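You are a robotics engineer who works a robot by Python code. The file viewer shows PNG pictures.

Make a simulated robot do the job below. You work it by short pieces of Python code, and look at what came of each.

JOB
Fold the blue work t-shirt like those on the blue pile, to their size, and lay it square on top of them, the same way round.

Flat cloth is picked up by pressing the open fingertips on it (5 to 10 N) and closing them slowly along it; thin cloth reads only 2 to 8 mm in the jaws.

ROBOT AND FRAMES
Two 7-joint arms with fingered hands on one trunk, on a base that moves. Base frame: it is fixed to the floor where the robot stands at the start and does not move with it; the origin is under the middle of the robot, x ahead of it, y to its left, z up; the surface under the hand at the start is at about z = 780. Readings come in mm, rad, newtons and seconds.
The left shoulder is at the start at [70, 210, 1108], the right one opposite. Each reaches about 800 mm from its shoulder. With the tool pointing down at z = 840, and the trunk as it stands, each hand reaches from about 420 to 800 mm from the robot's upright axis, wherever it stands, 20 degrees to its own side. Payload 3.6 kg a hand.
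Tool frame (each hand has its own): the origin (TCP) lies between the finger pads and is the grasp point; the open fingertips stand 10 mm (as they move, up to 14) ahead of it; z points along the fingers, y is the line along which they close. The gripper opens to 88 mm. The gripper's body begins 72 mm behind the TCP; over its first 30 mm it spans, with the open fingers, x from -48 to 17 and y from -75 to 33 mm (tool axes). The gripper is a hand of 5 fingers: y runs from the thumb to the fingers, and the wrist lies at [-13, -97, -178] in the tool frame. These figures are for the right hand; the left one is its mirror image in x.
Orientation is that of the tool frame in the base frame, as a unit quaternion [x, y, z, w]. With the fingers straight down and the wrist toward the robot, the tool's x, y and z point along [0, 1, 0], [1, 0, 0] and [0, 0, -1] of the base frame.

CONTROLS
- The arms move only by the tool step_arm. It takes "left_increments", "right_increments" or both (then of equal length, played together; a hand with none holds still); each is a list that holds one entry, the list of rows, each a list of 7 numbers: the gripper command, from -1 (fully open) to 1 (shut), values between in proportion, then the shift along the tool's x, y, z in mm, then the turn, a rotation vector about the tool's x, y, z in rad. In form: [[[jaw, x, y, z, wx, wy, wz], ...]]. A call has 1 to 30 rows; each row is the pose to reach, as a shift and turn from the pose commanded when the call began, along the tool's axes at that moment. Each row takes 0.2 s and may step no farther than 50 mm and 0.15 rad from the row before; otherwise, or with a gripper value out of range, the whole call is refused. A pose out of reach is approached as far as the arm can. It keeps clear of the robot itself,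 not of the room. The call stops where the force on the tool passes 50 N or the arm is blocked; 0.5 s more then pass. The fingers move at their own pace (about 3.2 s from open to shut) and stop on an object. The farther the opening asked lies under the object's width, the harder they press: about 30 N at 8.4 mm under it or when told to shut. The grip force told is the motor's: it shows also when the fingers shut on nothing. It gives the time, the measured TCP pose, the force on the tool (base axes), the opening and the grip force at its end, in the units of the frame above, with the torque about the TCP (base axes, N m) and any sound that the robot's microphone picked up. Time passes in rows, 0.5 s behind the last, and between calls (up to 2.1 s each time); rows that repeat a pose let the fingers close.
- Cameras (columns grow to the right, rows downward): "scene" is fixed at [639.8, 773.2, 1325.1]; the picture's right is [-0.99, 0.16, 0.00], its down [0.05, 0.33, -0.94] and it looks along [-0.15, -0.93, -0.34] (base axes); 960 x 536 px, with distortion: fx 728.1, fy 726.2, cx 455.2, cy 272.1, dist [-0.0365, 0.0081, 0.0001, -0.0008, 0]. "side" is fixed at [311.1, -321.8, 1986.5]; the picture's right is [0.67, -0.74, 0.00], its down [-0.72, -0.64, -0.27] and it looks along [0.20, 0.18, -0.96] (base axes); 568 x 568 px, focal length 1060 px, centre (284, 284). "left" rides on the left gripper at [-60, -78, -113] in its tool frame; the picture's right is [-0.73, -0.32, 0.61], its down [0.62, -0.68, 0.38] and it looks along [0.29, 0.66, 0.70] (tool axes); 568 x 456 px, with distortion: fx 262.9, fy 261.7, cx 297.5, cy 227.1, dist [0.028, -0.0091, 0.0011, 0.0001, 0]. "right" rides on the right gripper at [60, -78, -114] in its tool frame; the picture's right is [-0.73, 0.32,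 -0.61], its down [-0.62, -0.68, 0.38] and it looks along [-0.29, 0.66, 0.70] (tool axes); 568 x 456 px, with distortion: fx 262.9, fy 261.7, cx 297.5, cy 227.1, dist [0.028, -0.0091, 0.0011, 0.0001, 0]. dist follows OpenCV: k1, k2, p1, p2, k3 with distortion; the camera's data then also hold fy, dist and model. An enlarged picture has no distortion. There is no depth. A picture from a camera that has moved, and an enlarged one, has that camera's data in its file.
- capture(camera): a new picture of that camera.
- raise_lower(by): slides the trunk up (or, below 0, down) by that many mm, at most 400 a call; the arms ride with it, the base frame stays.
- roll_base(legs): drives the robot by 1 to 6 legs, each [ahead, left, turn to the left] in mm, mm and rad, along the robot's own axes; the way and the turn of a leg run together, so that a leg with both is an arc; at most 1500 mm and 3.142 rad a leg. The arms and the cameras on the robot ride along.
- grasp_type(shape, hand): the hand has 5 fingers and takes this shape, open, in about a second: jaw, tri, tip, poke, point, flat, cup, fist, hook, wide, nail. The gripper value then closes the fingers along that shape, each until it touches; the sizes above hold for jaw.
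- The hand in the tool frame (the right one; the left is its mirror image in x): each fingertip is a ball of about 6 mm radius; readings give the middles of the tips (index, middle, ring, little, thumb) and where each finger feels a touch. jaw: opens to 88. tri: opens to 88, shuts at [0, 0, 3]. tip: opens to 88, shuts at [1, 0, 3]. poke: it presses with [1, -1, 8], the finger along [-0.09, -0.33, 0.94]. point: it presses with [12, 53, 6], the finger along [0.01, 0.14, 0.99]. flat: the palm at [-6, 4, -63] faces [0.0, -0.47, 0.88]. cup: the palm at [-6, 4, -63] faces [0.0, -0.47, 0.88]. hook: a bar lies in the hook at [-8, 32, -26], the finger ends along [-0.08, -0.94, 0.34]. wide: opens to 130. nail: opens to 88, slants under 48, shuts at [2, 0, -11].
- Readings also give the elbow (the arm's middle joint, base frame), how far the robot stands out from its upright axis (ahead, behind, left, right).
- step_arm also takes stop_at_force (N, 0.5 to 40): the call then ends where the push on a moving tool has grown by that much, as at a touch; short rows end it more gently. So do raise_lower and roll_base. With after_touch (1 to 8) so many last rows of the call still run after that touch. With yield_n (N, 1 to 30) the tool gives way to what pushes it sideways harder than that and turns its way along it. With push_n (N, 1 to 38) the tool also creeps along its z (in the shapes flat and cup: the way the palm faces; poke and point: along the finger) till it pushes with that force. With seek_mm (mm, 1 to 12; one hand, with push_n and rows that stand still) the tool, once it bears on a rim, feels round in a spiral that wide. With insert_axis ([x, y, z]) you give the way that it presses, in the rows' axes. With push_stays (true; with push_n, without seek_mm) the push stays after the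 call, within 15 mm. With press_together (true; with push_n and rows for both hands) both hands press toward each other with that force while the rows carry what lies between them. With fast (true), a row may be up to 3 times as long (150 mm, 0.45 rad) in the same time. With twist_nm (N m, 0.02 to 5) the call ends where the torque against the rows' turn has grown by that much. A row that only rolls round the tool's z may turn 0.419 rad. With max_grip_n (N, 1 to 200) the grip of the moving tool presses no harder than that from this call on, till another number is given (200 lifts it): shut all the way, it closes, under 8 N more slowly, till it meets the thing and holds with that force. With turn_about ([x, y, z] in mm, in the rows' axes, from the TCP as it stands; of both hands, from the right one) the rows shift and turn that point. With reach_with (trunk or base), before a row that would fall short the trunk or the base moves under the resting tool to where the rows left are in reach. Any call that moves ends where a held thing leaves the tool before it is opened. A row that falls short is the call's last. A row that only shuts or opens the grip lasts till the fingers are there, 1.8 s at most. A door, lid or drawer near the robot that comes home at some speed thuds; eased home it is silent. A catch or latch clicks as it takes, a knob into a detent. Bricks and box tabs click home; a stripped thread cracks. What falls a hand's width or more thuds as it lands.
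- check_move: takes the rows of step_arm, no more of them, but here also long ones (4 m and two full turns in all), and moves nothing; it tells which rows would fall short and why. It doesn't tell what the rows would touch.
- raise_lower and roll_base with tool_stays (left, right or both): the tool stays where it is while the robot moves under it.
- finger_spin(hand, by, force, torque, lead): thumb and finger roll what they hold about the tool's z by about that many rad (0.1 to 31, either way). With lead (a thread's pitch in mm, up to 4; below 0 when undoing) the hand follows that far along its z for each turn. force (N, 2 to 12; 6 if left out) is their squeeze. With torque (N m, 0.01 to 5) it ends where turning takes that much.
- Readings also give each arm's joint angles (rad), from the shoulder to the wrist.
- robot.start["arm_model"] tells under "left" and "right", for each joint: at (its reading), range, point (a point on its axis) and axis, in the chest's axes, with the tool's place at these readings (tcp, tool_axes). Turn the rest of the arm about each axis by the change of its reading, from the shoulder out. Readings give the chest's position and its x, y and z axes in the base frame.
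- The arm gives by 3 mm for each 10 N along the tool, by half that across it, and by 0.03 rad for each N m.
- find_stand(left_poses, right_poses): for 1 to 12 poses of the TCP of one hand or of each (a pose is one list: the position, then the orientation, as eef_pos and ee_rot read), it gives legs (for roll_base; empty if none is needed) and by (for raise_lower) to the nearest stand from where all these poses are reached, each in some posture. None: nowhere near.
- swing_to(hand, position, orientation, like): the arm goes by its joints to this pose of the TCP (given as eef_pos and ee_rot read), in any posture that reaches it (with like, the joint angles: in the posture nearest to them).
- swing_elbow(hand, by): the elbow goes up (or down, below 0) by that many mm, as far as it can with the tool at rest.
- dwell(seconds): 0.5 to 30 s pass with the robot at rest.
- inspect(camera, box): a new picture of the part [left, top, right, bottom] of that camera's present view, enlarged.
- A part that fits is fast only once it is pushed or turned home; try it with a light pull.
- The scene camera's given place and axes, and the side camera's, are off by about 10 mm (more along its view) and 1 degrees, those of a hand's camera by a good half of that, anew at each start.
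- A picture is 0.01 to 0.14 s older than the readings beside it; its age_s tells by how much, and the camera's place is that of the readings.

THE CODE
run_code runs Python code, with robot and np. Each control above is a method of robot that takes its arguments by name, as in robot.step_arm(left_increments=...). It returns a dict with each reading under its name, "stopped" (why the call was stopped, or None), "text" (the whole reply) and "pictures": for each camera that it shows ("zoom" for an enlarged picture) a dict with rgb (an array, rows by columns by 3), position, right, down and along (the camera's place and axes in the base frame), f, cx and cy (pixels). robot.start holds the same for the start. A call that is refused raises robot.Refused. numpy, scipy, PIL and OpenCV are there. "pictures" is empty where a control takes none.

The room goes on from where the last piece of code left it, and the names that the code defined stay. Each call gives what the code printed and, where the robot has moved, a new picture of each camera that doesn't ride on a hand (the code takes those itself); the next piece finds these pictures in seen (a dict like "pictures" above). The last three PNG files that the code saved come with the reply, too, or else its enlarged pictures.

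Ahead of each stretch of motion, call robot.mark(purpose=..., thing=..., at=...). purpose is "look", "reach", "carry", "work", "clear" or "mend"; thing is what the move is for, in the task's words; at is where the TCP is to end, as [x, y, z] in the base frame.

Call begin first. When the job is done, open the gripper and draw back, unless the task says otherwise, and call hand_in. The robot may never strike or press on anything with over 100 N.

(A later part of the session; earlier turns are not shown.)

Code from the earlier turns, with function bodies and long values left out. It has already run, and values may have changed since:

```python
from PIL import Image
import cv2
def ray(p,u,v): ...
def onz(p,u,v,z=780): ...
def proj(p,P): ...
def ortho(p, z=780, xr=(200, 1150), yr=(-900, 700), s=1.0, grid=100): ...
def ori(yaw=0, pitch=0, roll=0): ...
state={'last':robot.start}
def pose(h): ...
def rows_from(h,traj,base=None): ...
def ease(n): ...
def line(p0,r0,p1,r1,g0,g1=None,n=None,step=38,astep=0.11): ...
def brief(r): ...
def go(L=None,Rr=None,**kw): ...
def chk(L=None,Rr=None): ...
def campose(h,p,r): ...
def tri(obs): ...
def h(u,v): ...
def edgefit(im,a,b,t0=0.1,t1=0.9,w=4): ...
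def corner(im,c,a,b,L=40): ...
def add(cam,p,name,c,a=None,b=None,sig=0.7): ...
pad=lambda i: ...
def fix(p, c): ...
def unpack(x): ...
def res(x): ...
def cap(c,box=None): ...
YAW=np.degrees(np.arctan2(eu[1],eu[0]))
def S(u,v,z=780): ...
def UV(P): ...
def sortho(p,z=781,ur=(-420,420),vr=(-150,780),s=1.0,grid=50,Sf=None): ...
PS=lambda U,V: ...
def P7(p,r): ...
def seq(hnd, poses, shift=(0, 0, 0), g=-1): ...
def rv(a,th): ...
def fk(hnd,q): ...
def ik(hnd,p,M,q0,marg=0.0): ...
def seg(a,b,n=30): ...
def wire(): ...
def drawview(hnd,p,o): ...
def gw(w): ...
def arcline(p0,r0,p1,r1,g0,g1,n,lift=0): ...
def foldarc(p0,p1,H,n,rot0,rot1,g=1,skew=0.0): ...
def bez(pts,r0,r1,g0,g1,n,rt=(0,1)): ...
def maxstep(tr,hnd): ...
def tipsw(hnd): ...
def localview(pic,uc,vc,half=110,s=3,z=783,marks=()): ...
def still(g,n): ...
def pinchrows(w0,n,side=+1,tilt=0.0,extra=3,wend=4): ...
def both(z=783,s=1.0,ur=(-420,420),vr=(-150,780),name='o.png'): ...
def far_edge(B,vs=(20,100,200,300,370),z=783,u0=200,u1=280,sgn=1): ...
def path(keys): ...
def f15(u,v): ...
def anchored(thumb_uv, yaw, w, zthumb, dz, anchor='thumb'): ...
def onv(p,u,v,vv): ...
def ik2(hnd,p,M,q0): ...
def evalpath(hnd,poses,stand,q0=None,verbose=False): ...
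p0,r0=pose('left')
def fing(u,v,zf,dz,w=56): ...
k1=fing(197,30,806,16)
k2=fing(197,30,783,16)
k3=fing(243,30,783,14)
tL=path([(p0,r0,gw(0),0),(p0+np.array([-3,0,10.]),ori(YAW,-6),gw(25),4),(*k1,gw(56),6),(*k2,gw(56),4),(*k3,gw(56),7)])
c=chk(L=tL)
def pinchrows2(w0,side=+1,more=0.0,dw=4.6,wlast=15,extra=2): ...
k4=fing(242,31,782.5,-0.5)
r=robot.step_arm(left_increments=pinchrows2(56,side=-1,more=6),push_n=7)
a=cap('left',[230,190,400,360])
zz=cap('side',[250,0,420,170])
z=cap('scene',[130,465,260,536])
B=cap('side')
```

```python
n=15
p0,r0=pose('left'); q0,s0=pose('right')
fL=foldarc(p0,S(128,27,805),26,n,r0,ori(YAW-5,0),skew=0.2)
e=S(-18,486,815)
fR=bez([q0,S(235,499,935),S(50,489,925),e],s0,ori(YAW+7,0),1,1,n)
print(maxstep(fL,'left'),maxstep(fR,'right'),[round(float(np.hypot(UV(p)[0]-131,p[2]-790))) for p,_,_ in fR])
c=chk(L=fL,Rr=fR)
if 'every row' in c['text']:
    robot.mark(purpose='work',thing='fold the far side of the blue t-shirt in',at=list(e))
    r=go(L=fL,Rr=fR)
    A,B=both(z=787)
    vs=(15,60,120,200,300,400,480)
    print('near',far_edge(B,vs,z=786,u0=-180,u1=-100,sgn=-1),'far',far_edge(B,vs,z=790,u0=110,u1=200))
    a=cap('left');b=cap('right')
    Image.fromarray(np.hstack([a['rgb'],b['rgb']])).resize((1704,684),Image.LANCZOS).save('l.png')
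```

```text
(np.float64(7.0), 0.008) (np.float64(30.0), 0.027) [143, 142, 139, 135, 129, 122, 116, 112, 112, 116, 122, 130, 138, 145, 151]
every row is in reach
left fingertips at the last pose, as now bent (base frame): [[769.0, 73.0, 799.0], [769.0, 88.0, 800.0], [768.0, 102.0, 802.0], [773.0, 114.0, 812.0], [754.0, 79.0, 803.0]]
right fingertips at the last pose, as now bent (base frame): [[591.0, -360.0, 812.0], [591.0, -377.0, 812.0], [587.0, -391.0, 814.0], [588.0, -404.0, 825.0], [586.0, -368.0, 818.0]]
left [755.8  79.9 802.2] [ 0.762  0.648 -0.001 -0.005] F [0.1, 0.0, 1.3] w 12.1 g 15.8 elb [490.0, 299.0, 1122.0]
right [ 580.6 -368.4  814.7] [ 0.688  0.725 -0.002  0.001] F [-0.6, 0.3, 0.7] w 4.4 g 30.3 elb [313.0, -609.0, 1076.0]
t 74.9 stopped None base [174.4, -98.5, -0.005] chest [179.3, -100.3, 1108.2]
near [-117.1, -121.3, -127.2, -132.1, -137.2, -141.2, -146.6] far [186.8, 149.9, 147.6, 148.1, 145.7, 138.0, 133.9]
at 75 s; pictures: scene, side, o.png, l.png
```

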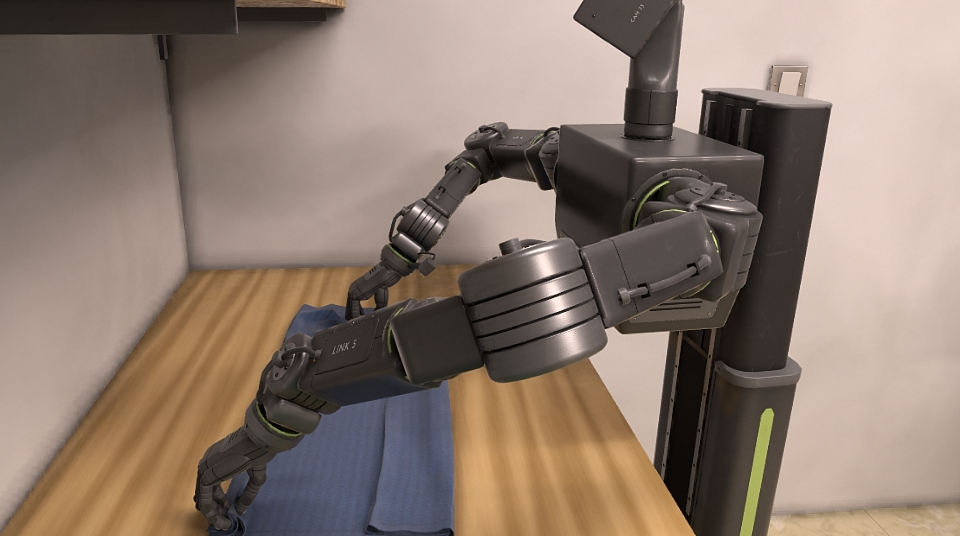

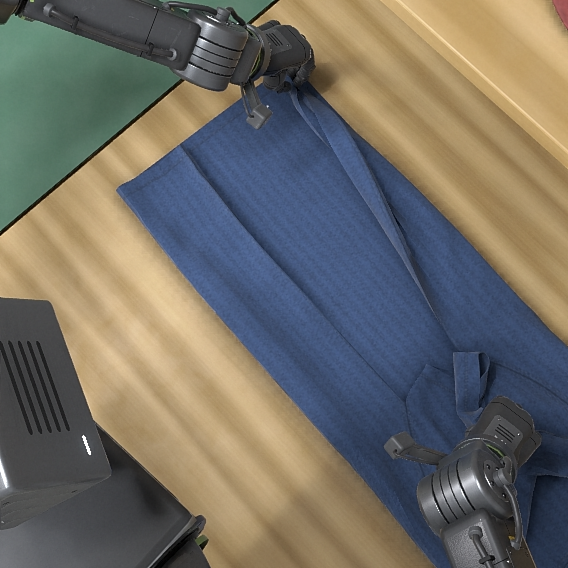

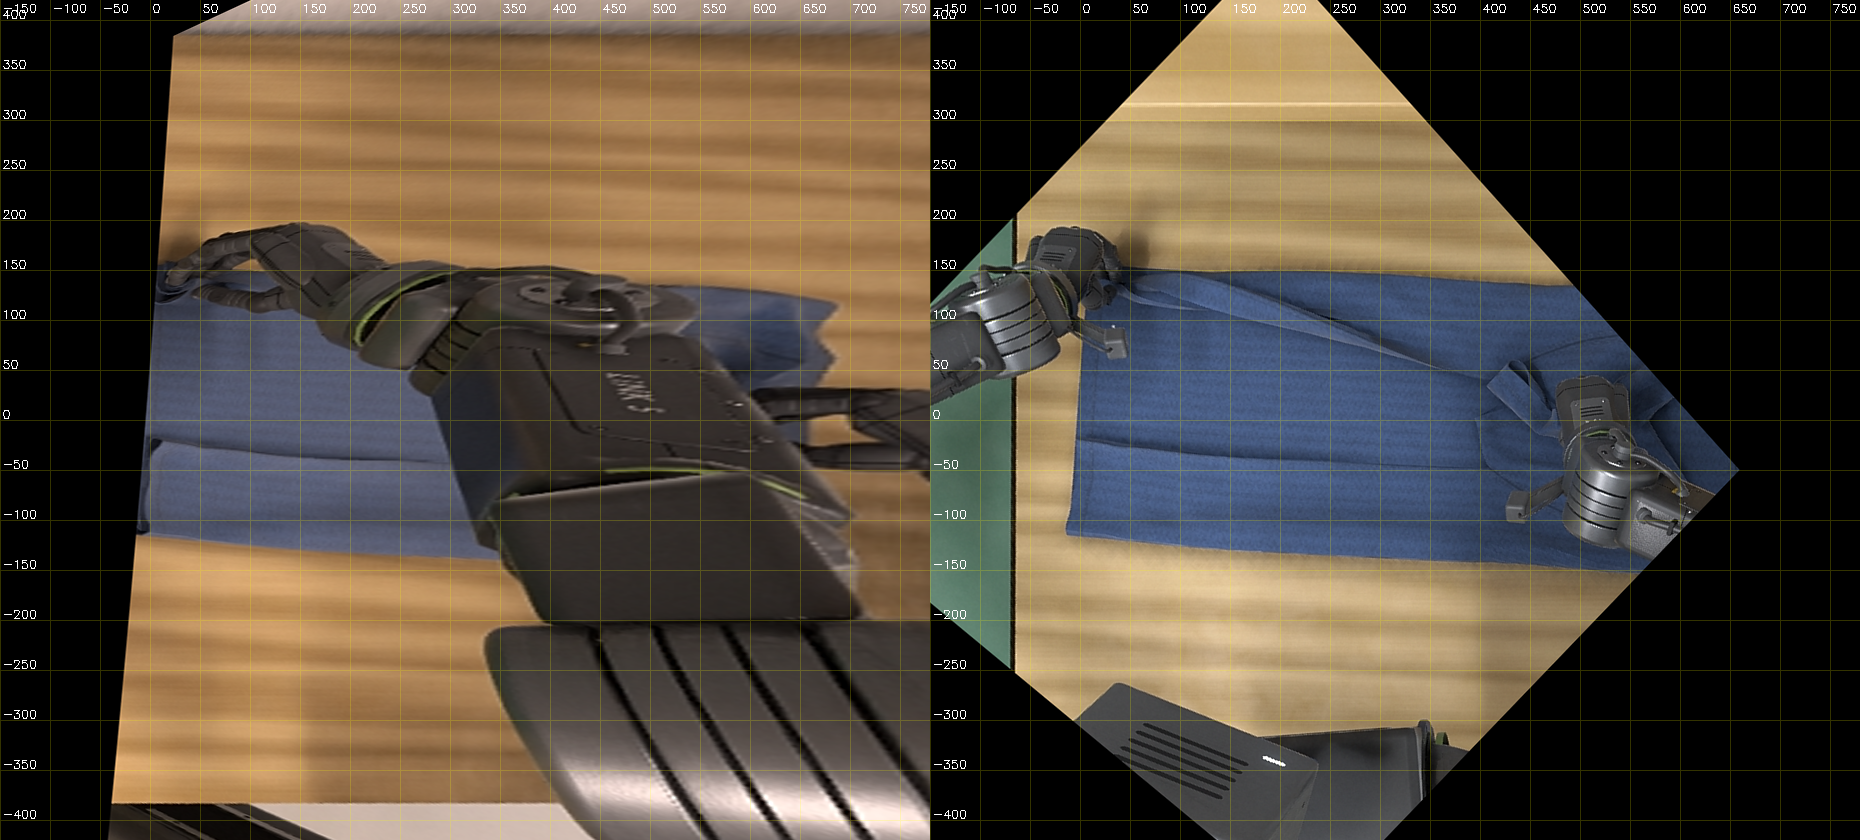

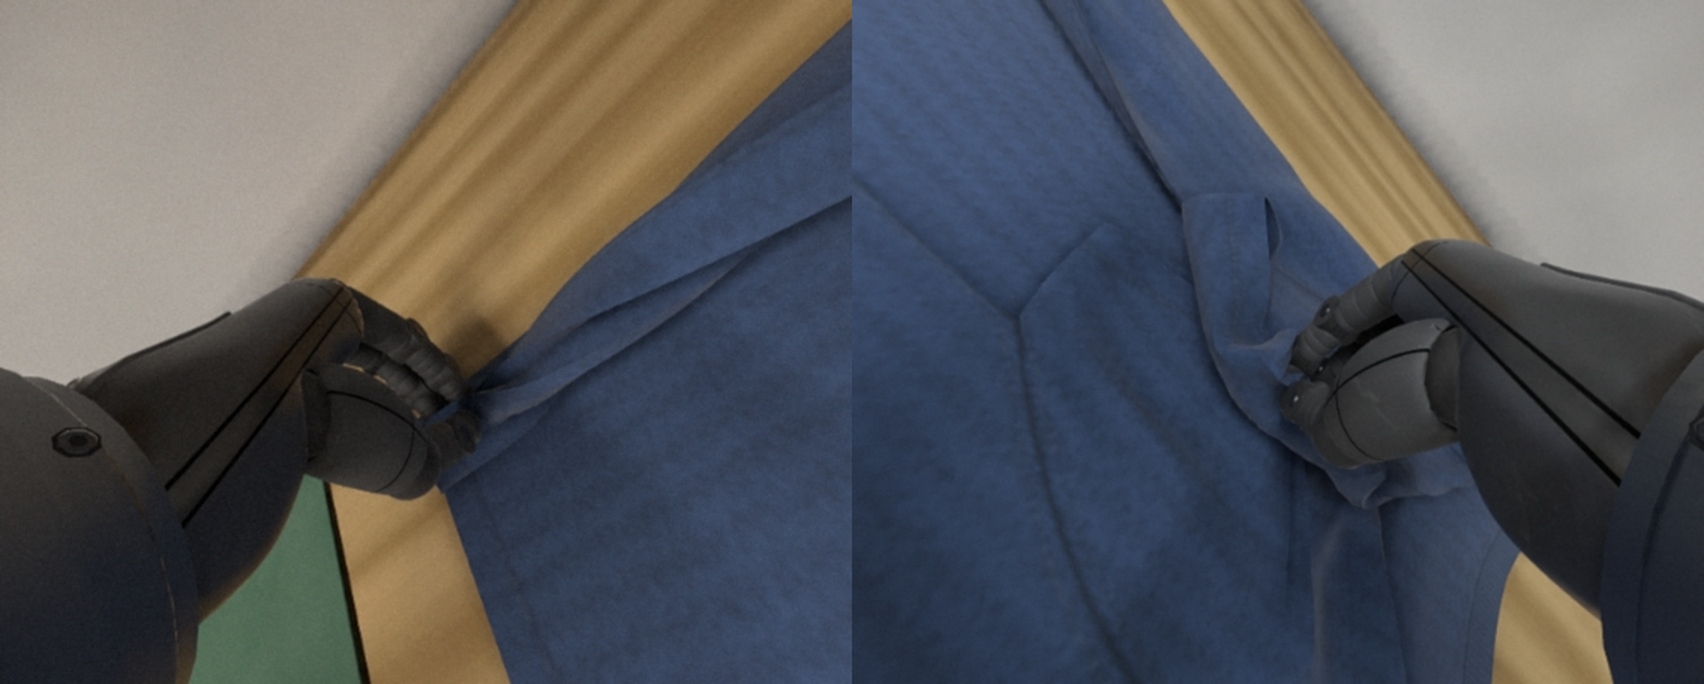

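```python
z=cap('scene',[180,480,280,536]); Image.fromarray(z['rgb']).save('z2.png')
zz=cap('side',[250,40,420,210]); zz2=cap('side',[400,330,568,498])
Image.fromarray(np.hstack([zz['rgb'],zz2['rgb']])).resize((1704,852),Image.LANCZOS).save('z3.png')
Image.fromarray(np.hstack([localview(a,110,70,half=110,s=3.5,marks=tipsw('left'),z=797),localview(b,10,490,half=110,s=3.5,marks=tipsw('right'),z=803)])).save('o.png')
print([UV(t).round() for t in tipsw('left')],tipsw('left')[:,2].round(1)); print([UV(t).round() for t in tipsw('right')],tipsw('right')[:,2].round(1))
```

```text
[array([140.,  34.]), array([139.,  20.]), array([136.,   5.]), array([140.,  -8.]), array([126.,  30.])] [798.6 800.9 802.6 812.4 803.7]
[array([ -8., 478.]), array([ -6., 494.]), array([ -9., 508.]), array([ -7., 522.]), array([-11., 486.])] [811.8 811.3 813.8 825.4 817.4]
at 75 s; pictures: z2.png, z3.png, o.png
```

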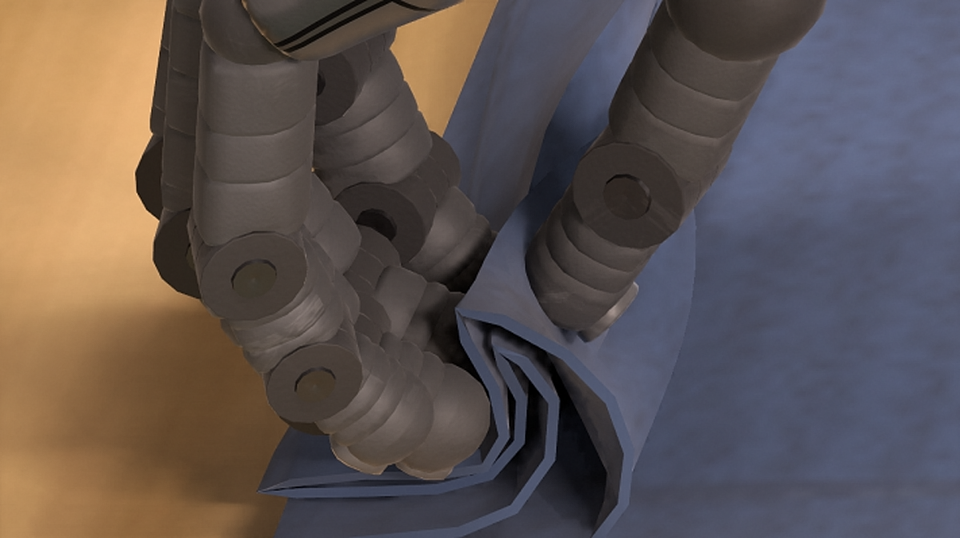

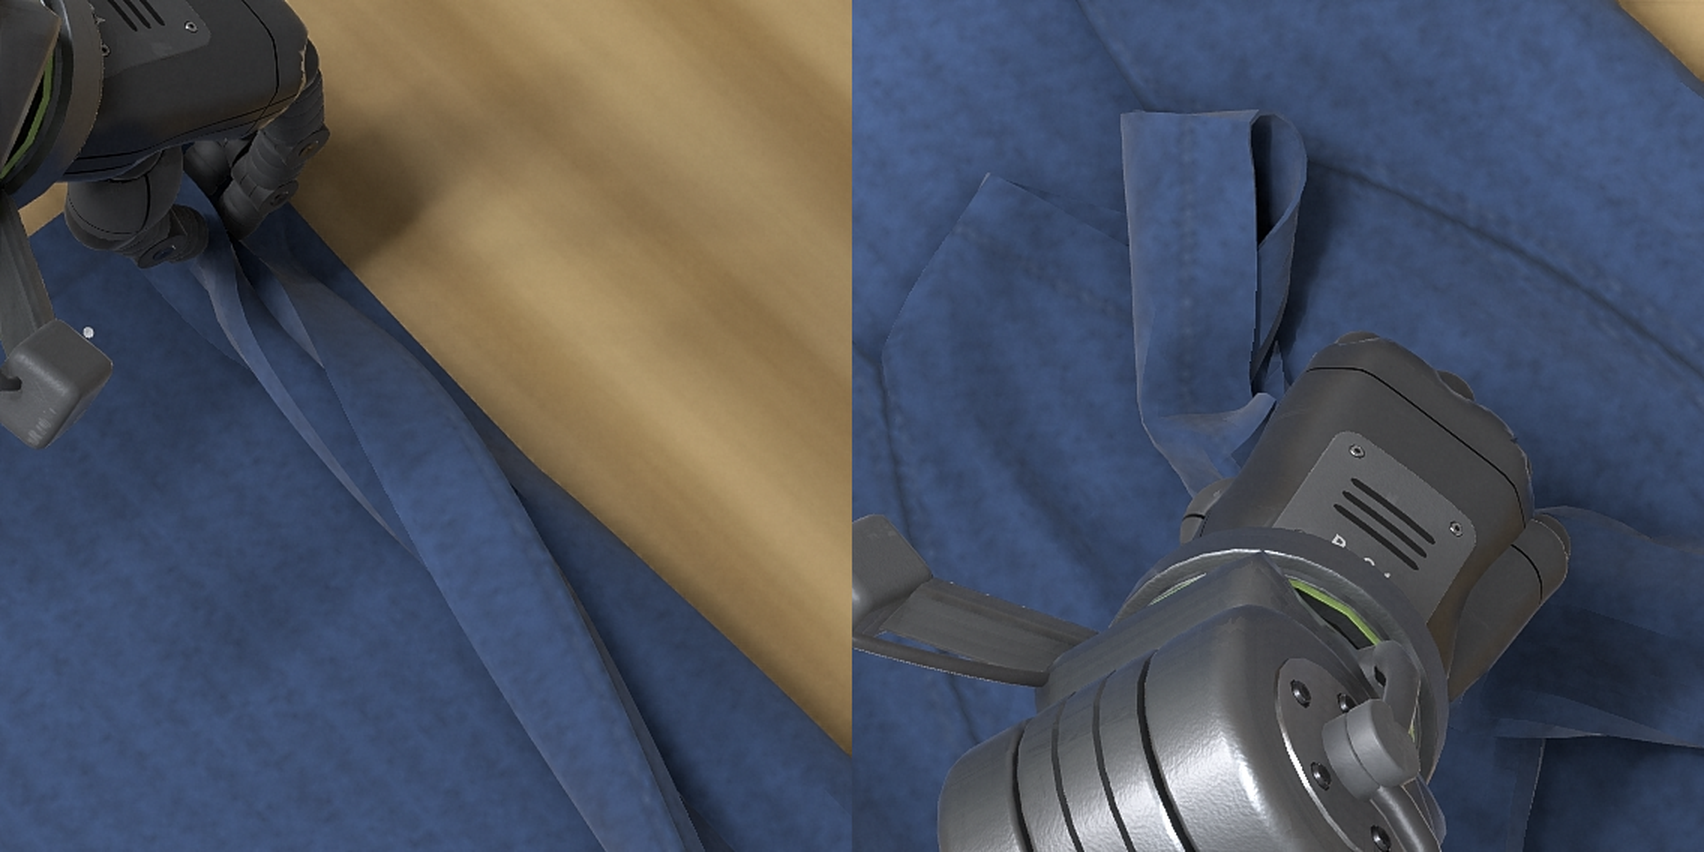

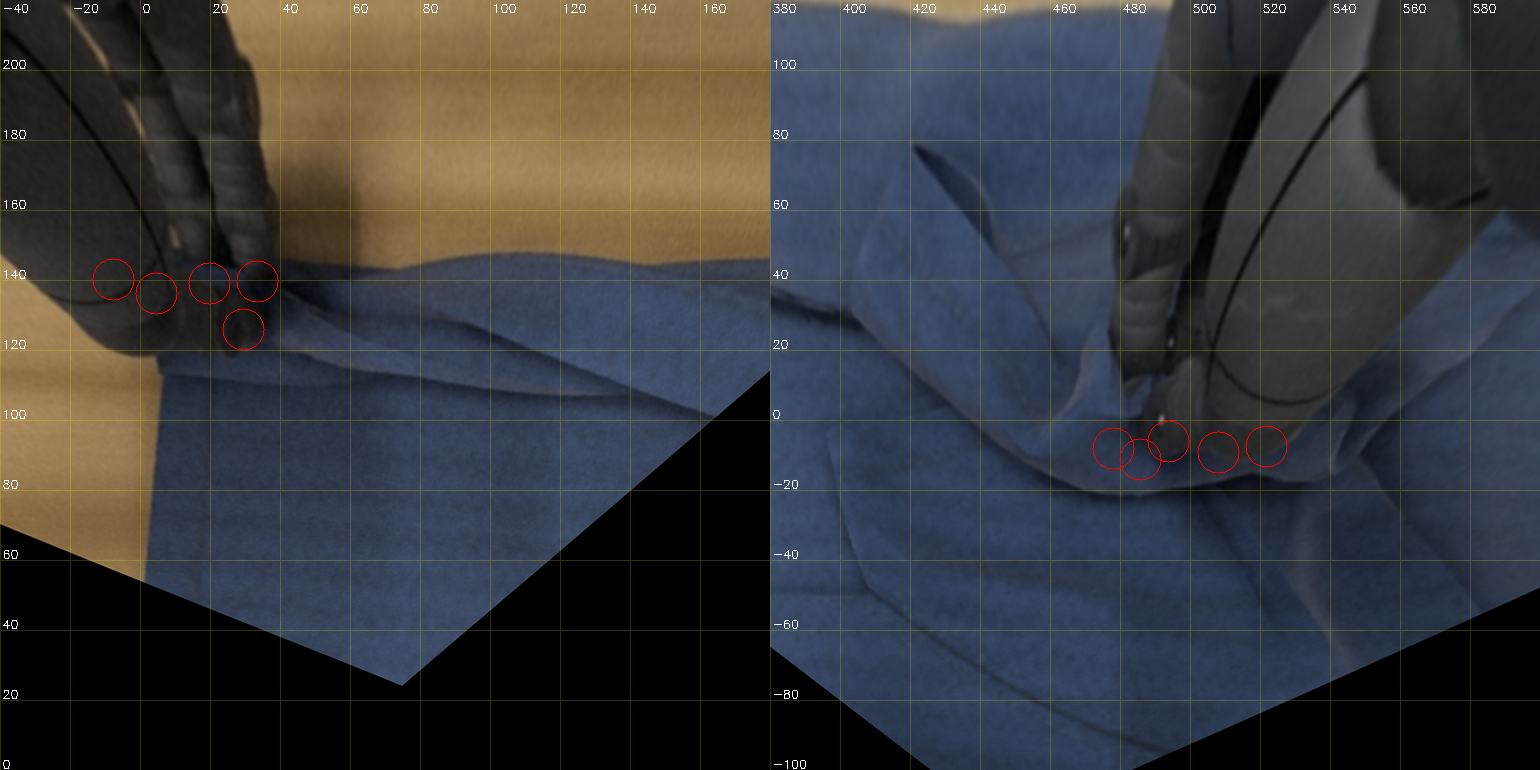

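```python
def fing(u,v,yaw,zf,pitch,w,yf=None):
    # pose that puts the fingertips' line at (u,v) with its underside at zf
    o=ori(yaw,pitch); tip=np.array([0,6+w/2 if yf is None else yf,3.0]); return S(u,v,zf+6)-o.apply(tip),o
p0,r0=pose('left'); q0,s0=pose('right')
yl=YAW-5; yr=YAW+7
tL=path([(p0,r0,1,0),(*fing(140,29,yl,789,-8,12,13),1,3),(*fing(139,29,yl,788,-16,32),gw(32),4),(*fing(112,27,yl,786.8,-18,32),gw(32),5),(*fing(86,25,yl,785.5,-18,32),gw(32),5)])
tR=path([(q0,s0,1,0),(*fing(-7,485,yr,793,-8,4,10),1,3),(*fing(-8,485,yr,791,-16,32),gw(32),4),(*fing(-36,486,yr,789.5,-20,32),gw(32),5),(*fing(-64,487,yr,788.5,-22,32),gw(32),5)])
tL=[(p,r_,1 if i<3 else gw(32)) for i,(p,r_,g) in enumerate(tL)]; tR=[(p,r_,1 if i<3 else gw(32)) for i,(p,r_,g) in enumerate(tR)]
print(maxstep(tL,'left'),maxstep(tR,'right'))
c=chk(L=tL,Rr=tR)
if 'every row' in c['text']:
    robot.mark(purpose='work',thing='smooth the far flap of the blue t-shirt',at=list(tR[-1][0]))
    r=go(L=tL,Rr=tR)
    print([UV(t).round() for t in tipsw('left')],tipsw('left')[:,2].round(1)); print([UV(t).round() for t in tipsw('right')],tipsw('right')[:,2].round(1))
    B=cap('side')
    print('near',far_edge(B,vs,z=786,u0=-180,u1=-100,sgn=-1),'far',far_edge(B,vs,z=790,u0=110,u1=200))
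    a=cap('left');b=cap('right')
    Image.fromarray(np.hstack([a['rgb'],b['rgb']])).resize((1704,684),Image.LANCZOS).save('l.png')
    z=cap('scene',[180,460,315,536]); Image.fromarray(z['rgb']).save('z2.png')
```

```text
(np.float64(5.4), 0.044) (np.float64(5.5), 0.046)
every row is in reach
left fingertips at the last pose, as now bent (base frame): [[706.0, 82.0, 794.0], [707.0, 96.0, 796.0], [707.0, 110.0, 799.0], [713.0, 122.0, 808.0], [694.0, 87.0, 802.0]]
right fingertips at the last pose, as now bent (base frame): [[522.0, -359.0, 799.0], [523.0, -375.0, 799.0], [520.0, -389.0, 802.0], [526.0, -402.0, 812.0], [521.0, -366.0, 806.0]]
left [695.7  87.8 801.7] [ 0.751  0.642 -0.102 -0.117] F [0.2, -0.2, 1.1] w 33.7 g 0.0 elb [485.0, 304.0, 1133.0]
right [ 514.5 -366.3  805.7] [ 0.676  0.712 -0.136 -0.13 ] F [0.1, -0.6, 2.6] w 31.5 g 0.0 elb [319.0, -608.0, 1078.0]
t 79.1 stopped None base [174.4, -98.5, -0.005] chest [179.3, -100.2, 1109.6]
[array([85., 31.]), array([86., 16.]), array([89.,  2.]), array([ 96., -11.]), array([43., 21.])] [791.9 792.2 795.2 803.5 807.1]
[array([-64., 481.]), array([-63., 497.]), array([-59., 509.]), array([-53., 521.]), array([-106.,  491.])] [793.8 795.4 797.6 806.3 811.3]
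near [-130.8, -134.2, -139.8, -144.4, -149.2, -152.4, -157.1] far [139.7, 134.4, 114.5, 120.3, 123.9, 121.2, 115.7]
at 79 s; pictures: scene, side, l.png, z2.png
```

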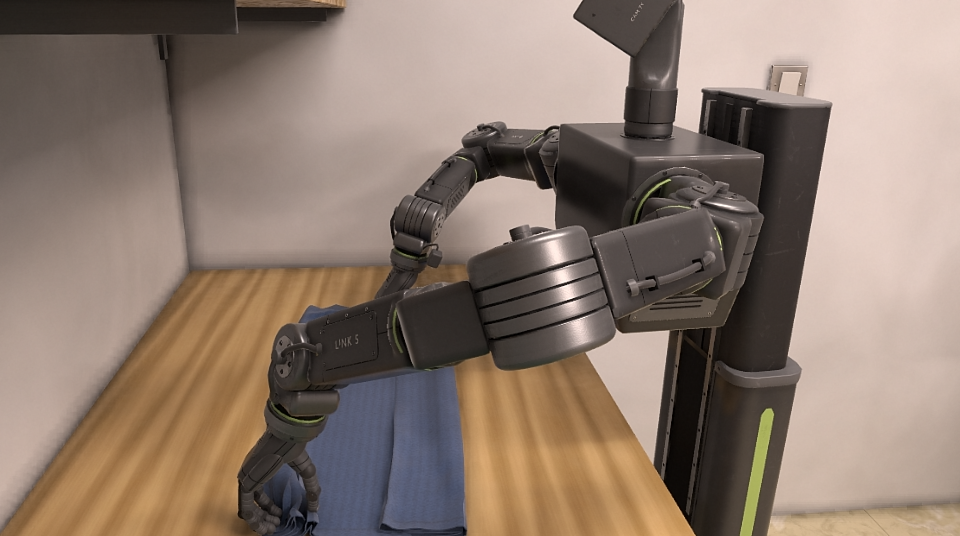

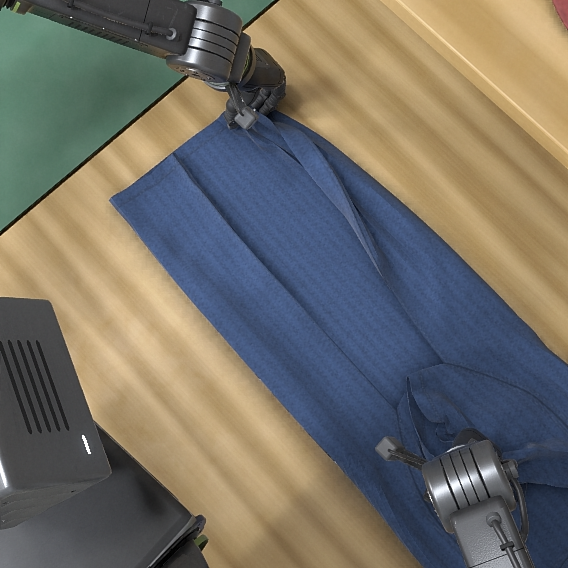

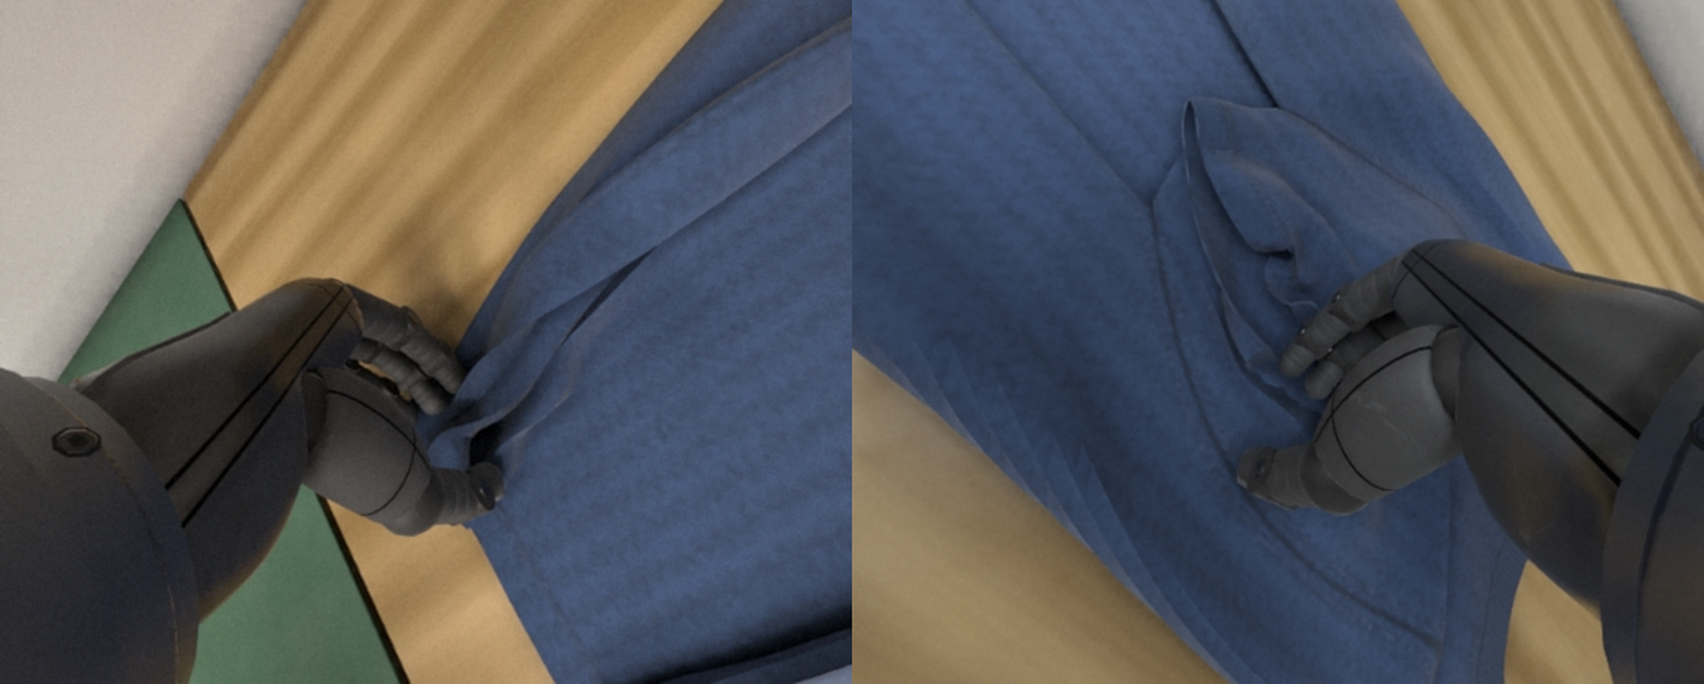

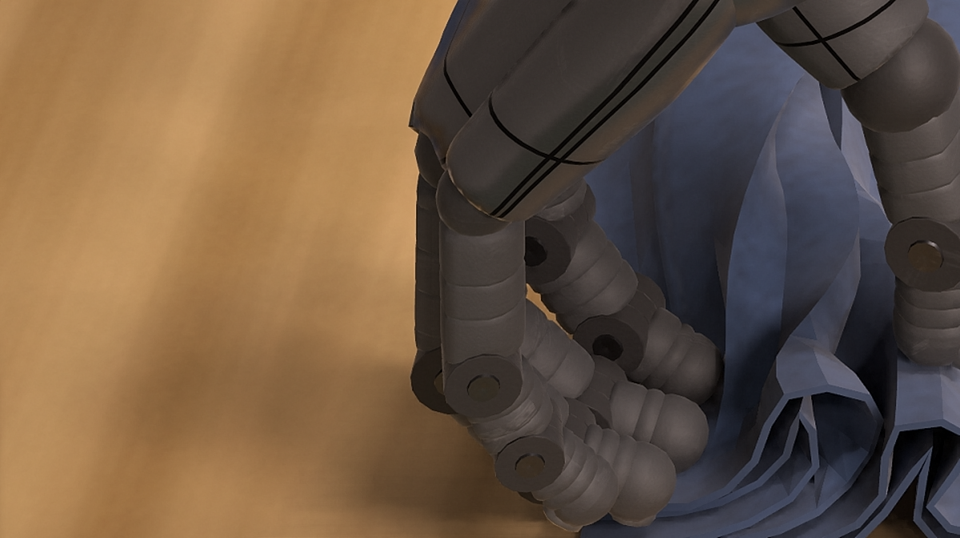

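```python
p0,r0=pose('left')
tL=line(p0,r0,*fing(131,28,yl,785.5,-20,32),gw(32),n=8)
robot.mark(purpose='mend',thing='far hem corner of the blue t-shirt',at=list(tL[-1][0]))
r=go(L=tL)
B=cap('side')
print('near',far_edge(B,vs,z=786,u0=-180,u1=-100,sgn=-1),'far',far_edge(B,vs,z=790,u0=100,u1=200))
a=cap('left')
Image.fromarray(np.hstack([cv2.resize(a['rgb'],(959,770)),localview(a,110,70,half=110,s=3.5,marks=tipsw('left'),z=792)])).save('l.png')
z=cap('scene',[180,460,315,536]); Image.fromarray(z['rgb']).save('z2.png')
```

```text
left [739.4  82.  801.3] [ 0.749  0.639 -0.113 -0.13 ] F [-1.5, -0.2, 1.7] w 33.0 g 0.1 elb [507.0, 275.0, 1123.0]
right [ 514.3 -366.6  805.8] [ 0.676  0.712 -0.136 -0.13 ] F [-0.1, -0.8, 2.7] w 32.3 g 0.0 elb [319.0, -608.0, 1078.0]
t 81.5 stopped None base [174.4, -98.5, -0.005] chest [179.1, -100.5, 1109.6]
near [-133.8, -136.4, -140.9, -144.6, -149.3, -152.5, -157.1] far [188.8, 131.1, 128.3, 126.9, 124.6, 120.4, 115.8]
at 81 s; pictures: scene, side, l.png, z2.png
```

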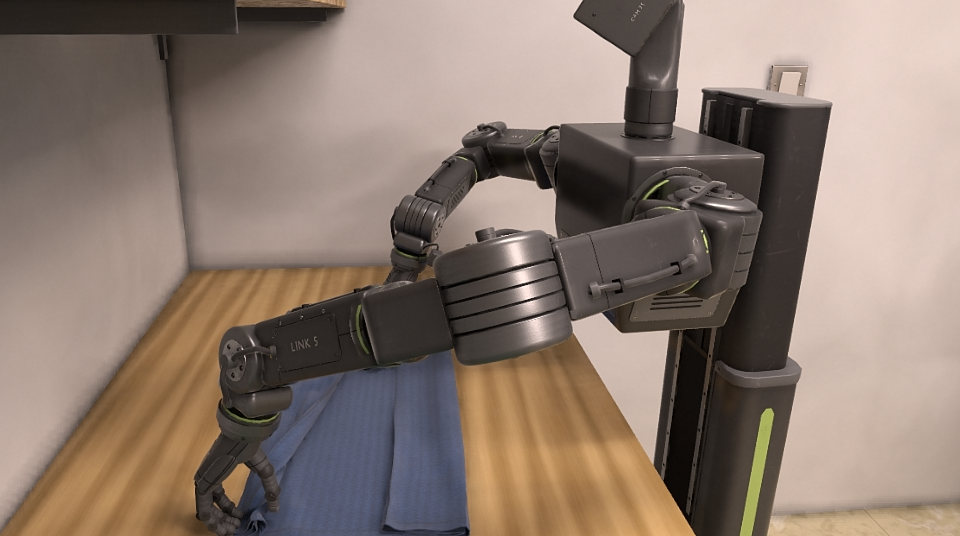

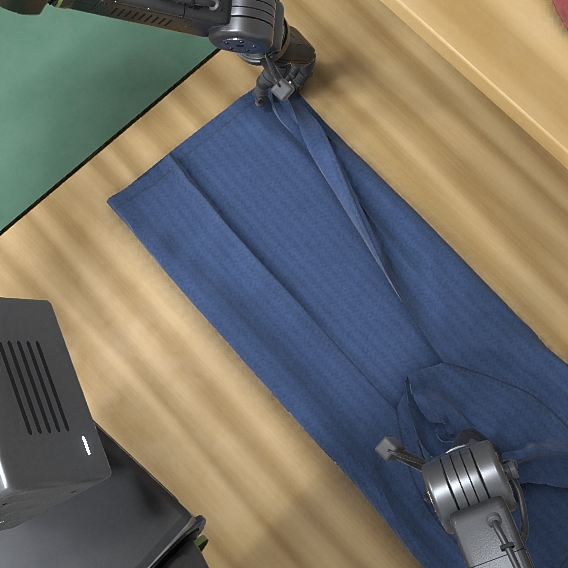

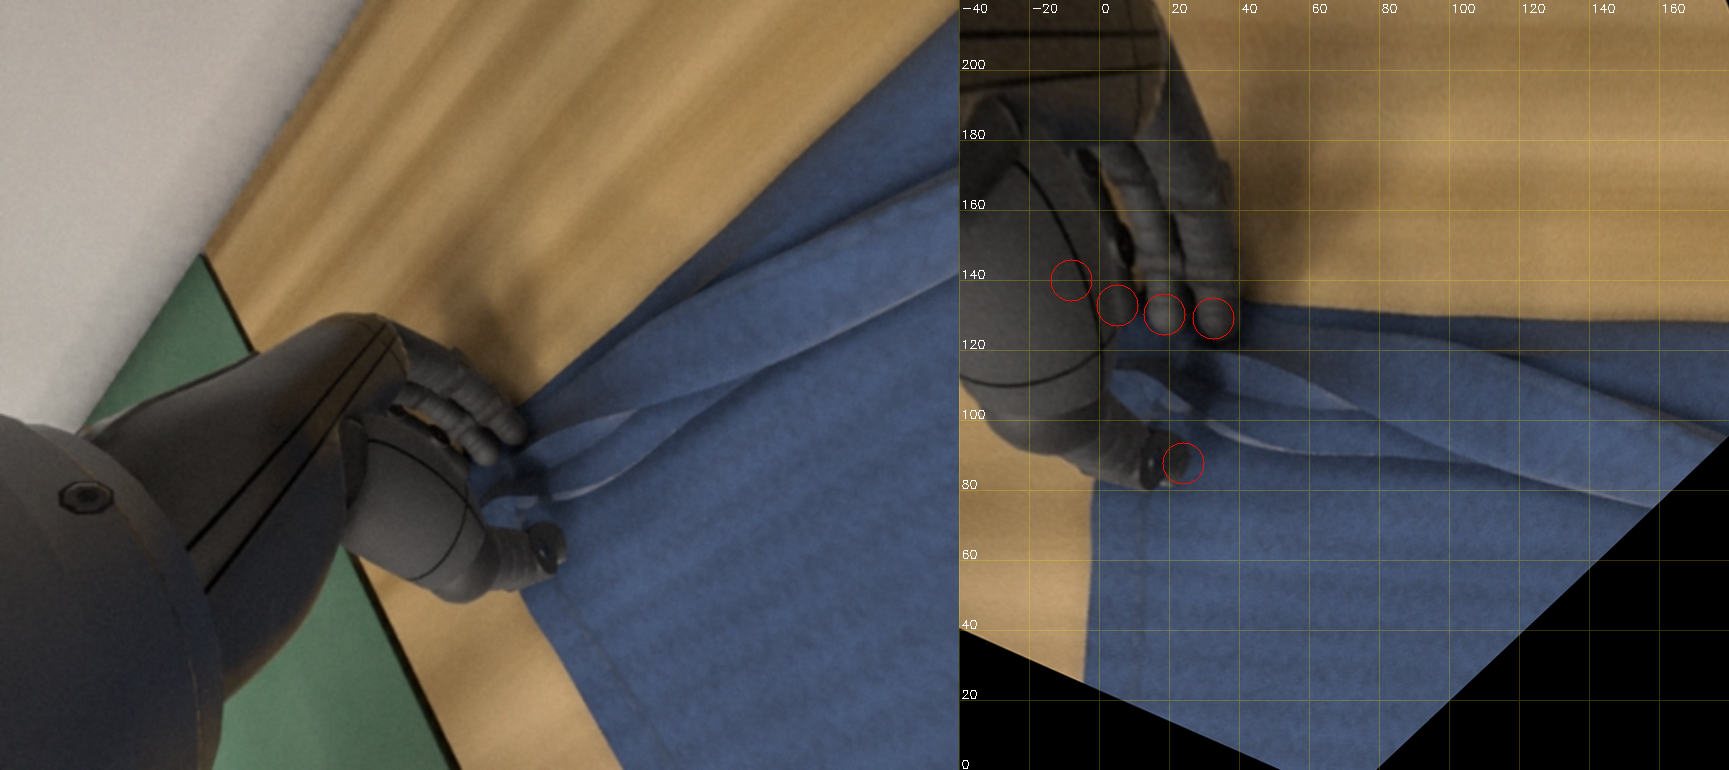

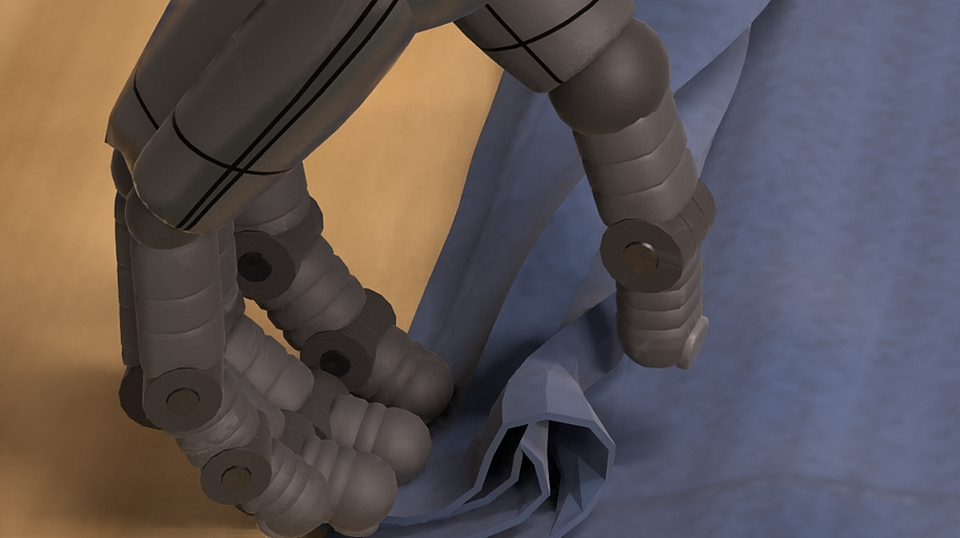

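```python
p0,r0=pose('left')
tL=path([(p0,r0,gw(32),0),(*fing(131,34,yl,791,-20,32),gw(32),2),(*fing(98,36,yl,790.5,-22,32),gw(32),6),(*fing(66,38,yl,789,-22,32),gw(32),6)])
robot.mark(purpose='work',thing='smooth the far flap of the blue t-shirt',at=list(tL[-1][0]))
r=go(L=tL); print([UV(t).round() for t in tipsw('left')],tipsw('left')[:,2].round(1))
B=cap('side')
print('near',far_edge(B,vs,z=786,u0=-180,u1=-100,sgn=-1),'far',far_edge(B,vs,z=790,u0=100,u1=200))
a=cap('left')
Image.fromarray(np.hstack([cv2.resize(a['rgb'],(959,770)),localview(a,80,70,half=110,s=3.5,marks=tipsw('left'),z=792)])).save('l.png')
z=cap('scene',[200,460,335,536]); Image.fromarray(z['rgb']).save('z2.png')
```

```text
left [676.   76.9 806.5] [ 0.746  0.638 -0.123 -0.148] F [0.0, -0.4, 0.6] w 33.7 g 0.2 elb [489.0, 298.0, 1137.0]
right [ 514.6 -366.6  805.3] [ 0.676  0.712 -0.136 -0.13 ] F [0.1, -0.6, 2.6] w 31.9 g 0.0 elb [319.0, -608.0, 1078.0]
t 85.0 stopped None base [174.4, -98.5, -0.005] chest [179.4, -100.3, 1108.7]
[array([66., 42.]), array([67., 28.]), array([69., 15.]), array([77.,  2.]), array([25., 34.])] [795.5 796.2 798.7 806.6 813.7]
near [-133.6, -136.4, -141.5, -145.7, -150.4, -153.3, -157.7] far [126.9, 121.9, 109.8, 120.3, 123.2, 120.5, 115.4]
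at 85 s; pictures: scene, side, l.png, z2.png
```

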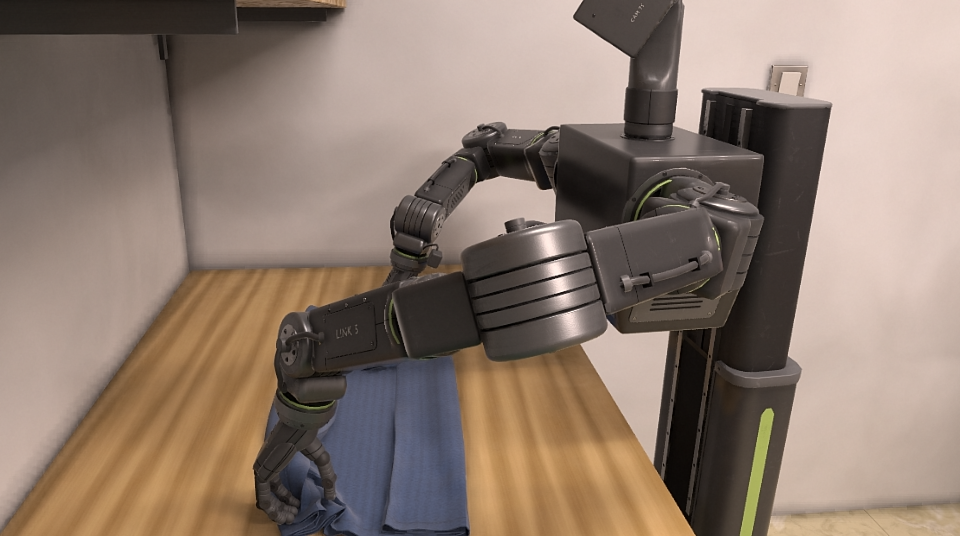

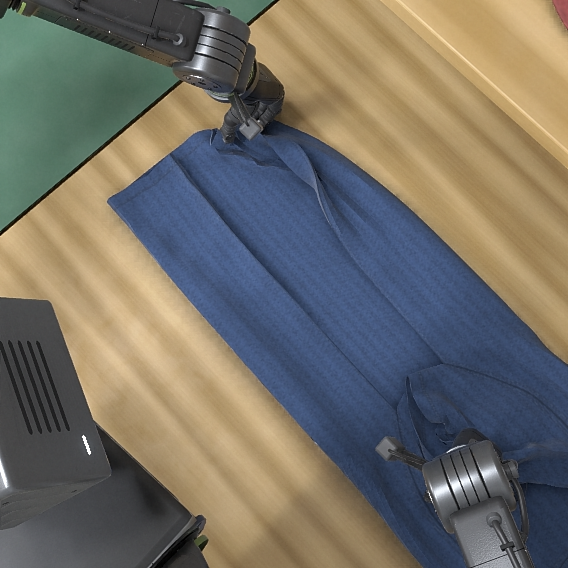

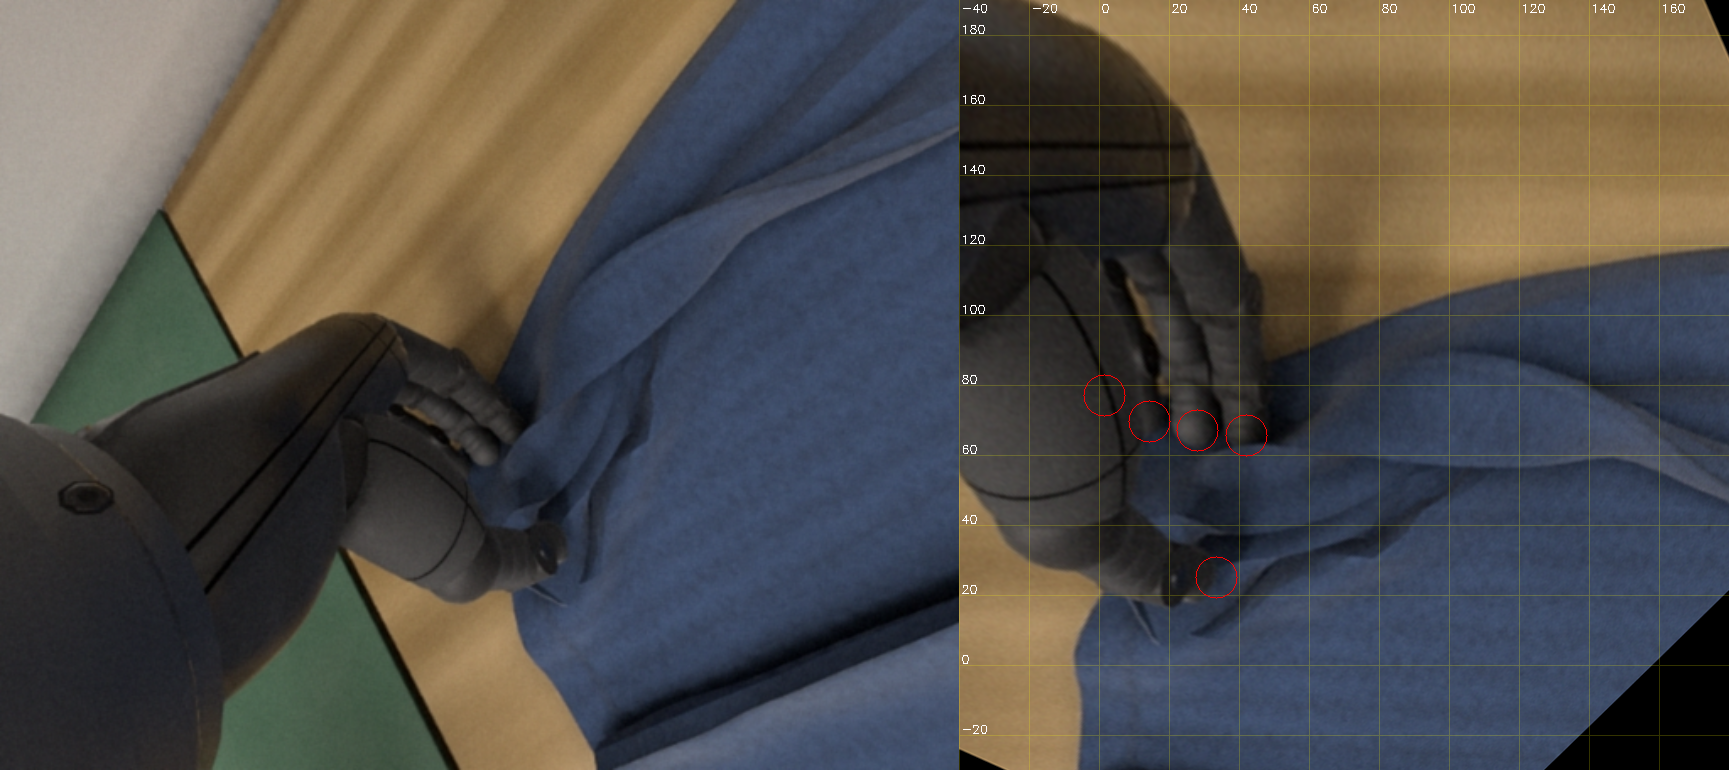

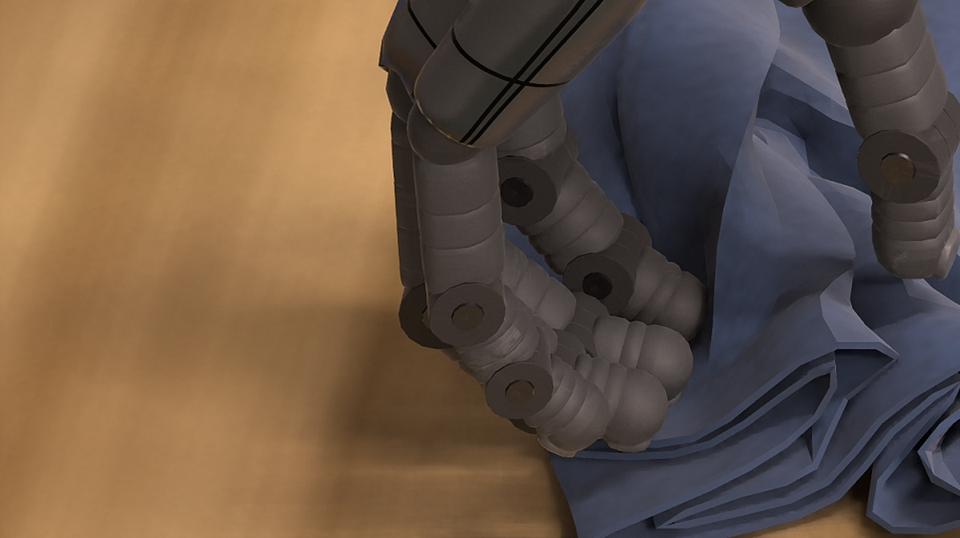

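```python
p0,r0=pose('left')
tL=path([(p0,r0,gw(32),0),(*fing(68,38,yl,786,-22,32),gw(32),2)])
tL+=line(tL[-1][0],tL[-1][1],*fing(126,33,yl,786,-20,32),gw(32),n=9)
robot.mark(purpose='mend',thing='far hem corner of the blue t-shirt',at=list(tL[-1][0]))
r=go(L=tL); print([UV(t).round() for t in tipsw('left')],tipsw('left')[:,2].round(1))
B=cap('side')
print('near',far_edge(B,vs,z=786,u0=-180,u1=-100,sgn=-1),'far',far_edge(B,vs,z=790,u0=100,u1=200))
a=cap('left'); zz=cap('side',[210,50,430,270])
Image.fromarray(np.hstack([localview(a,70,110,half=130,s=3,marks=tipsw('left'),z=795),localview(zz,70,110,half=130,s=3,marks=tipsw('left'),z=795)])).save('l.png')
z=cap('scene',[190,420,395,536]); Image.fromarray(z['rgb']).save('z2.png')
```

```text
left [734.8  77.1 801.7] [ 0.749  0.639 -0.113 -0.133] F [-1.3, -0.4, 1.7] w 33.4 g 0.1 elb [508.0, 273.0, 1126.0]
right [ 514.4 -366.7  805.3] [ 0.676  0.712 -0.136 -0.13 ] F [-0.1, -0.7, 3.0] w 31.7 g 0.1 elb [319.0, -608.0, 1079.0]
t 87.9 stopped None base [174.4, -98.5, -0.005] chest [179.2, -100.4, 1110.0]
[array([125.,  38.]), array([126.,  24.]), array([128.,  10.]), array([136.,  -3.]), array([83., 29.])] [791.4 792.1 794.5 802.6 808. ]
near [-134.9, -137.9, -142.4, -146.0, -150.3, -153.2, -157.7] far [185.4, 134.7, 132.4, 128.6, 124.2, 120.0, 115.6]
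at 88 s; pictures: scene, side, l.png, z2.png
```

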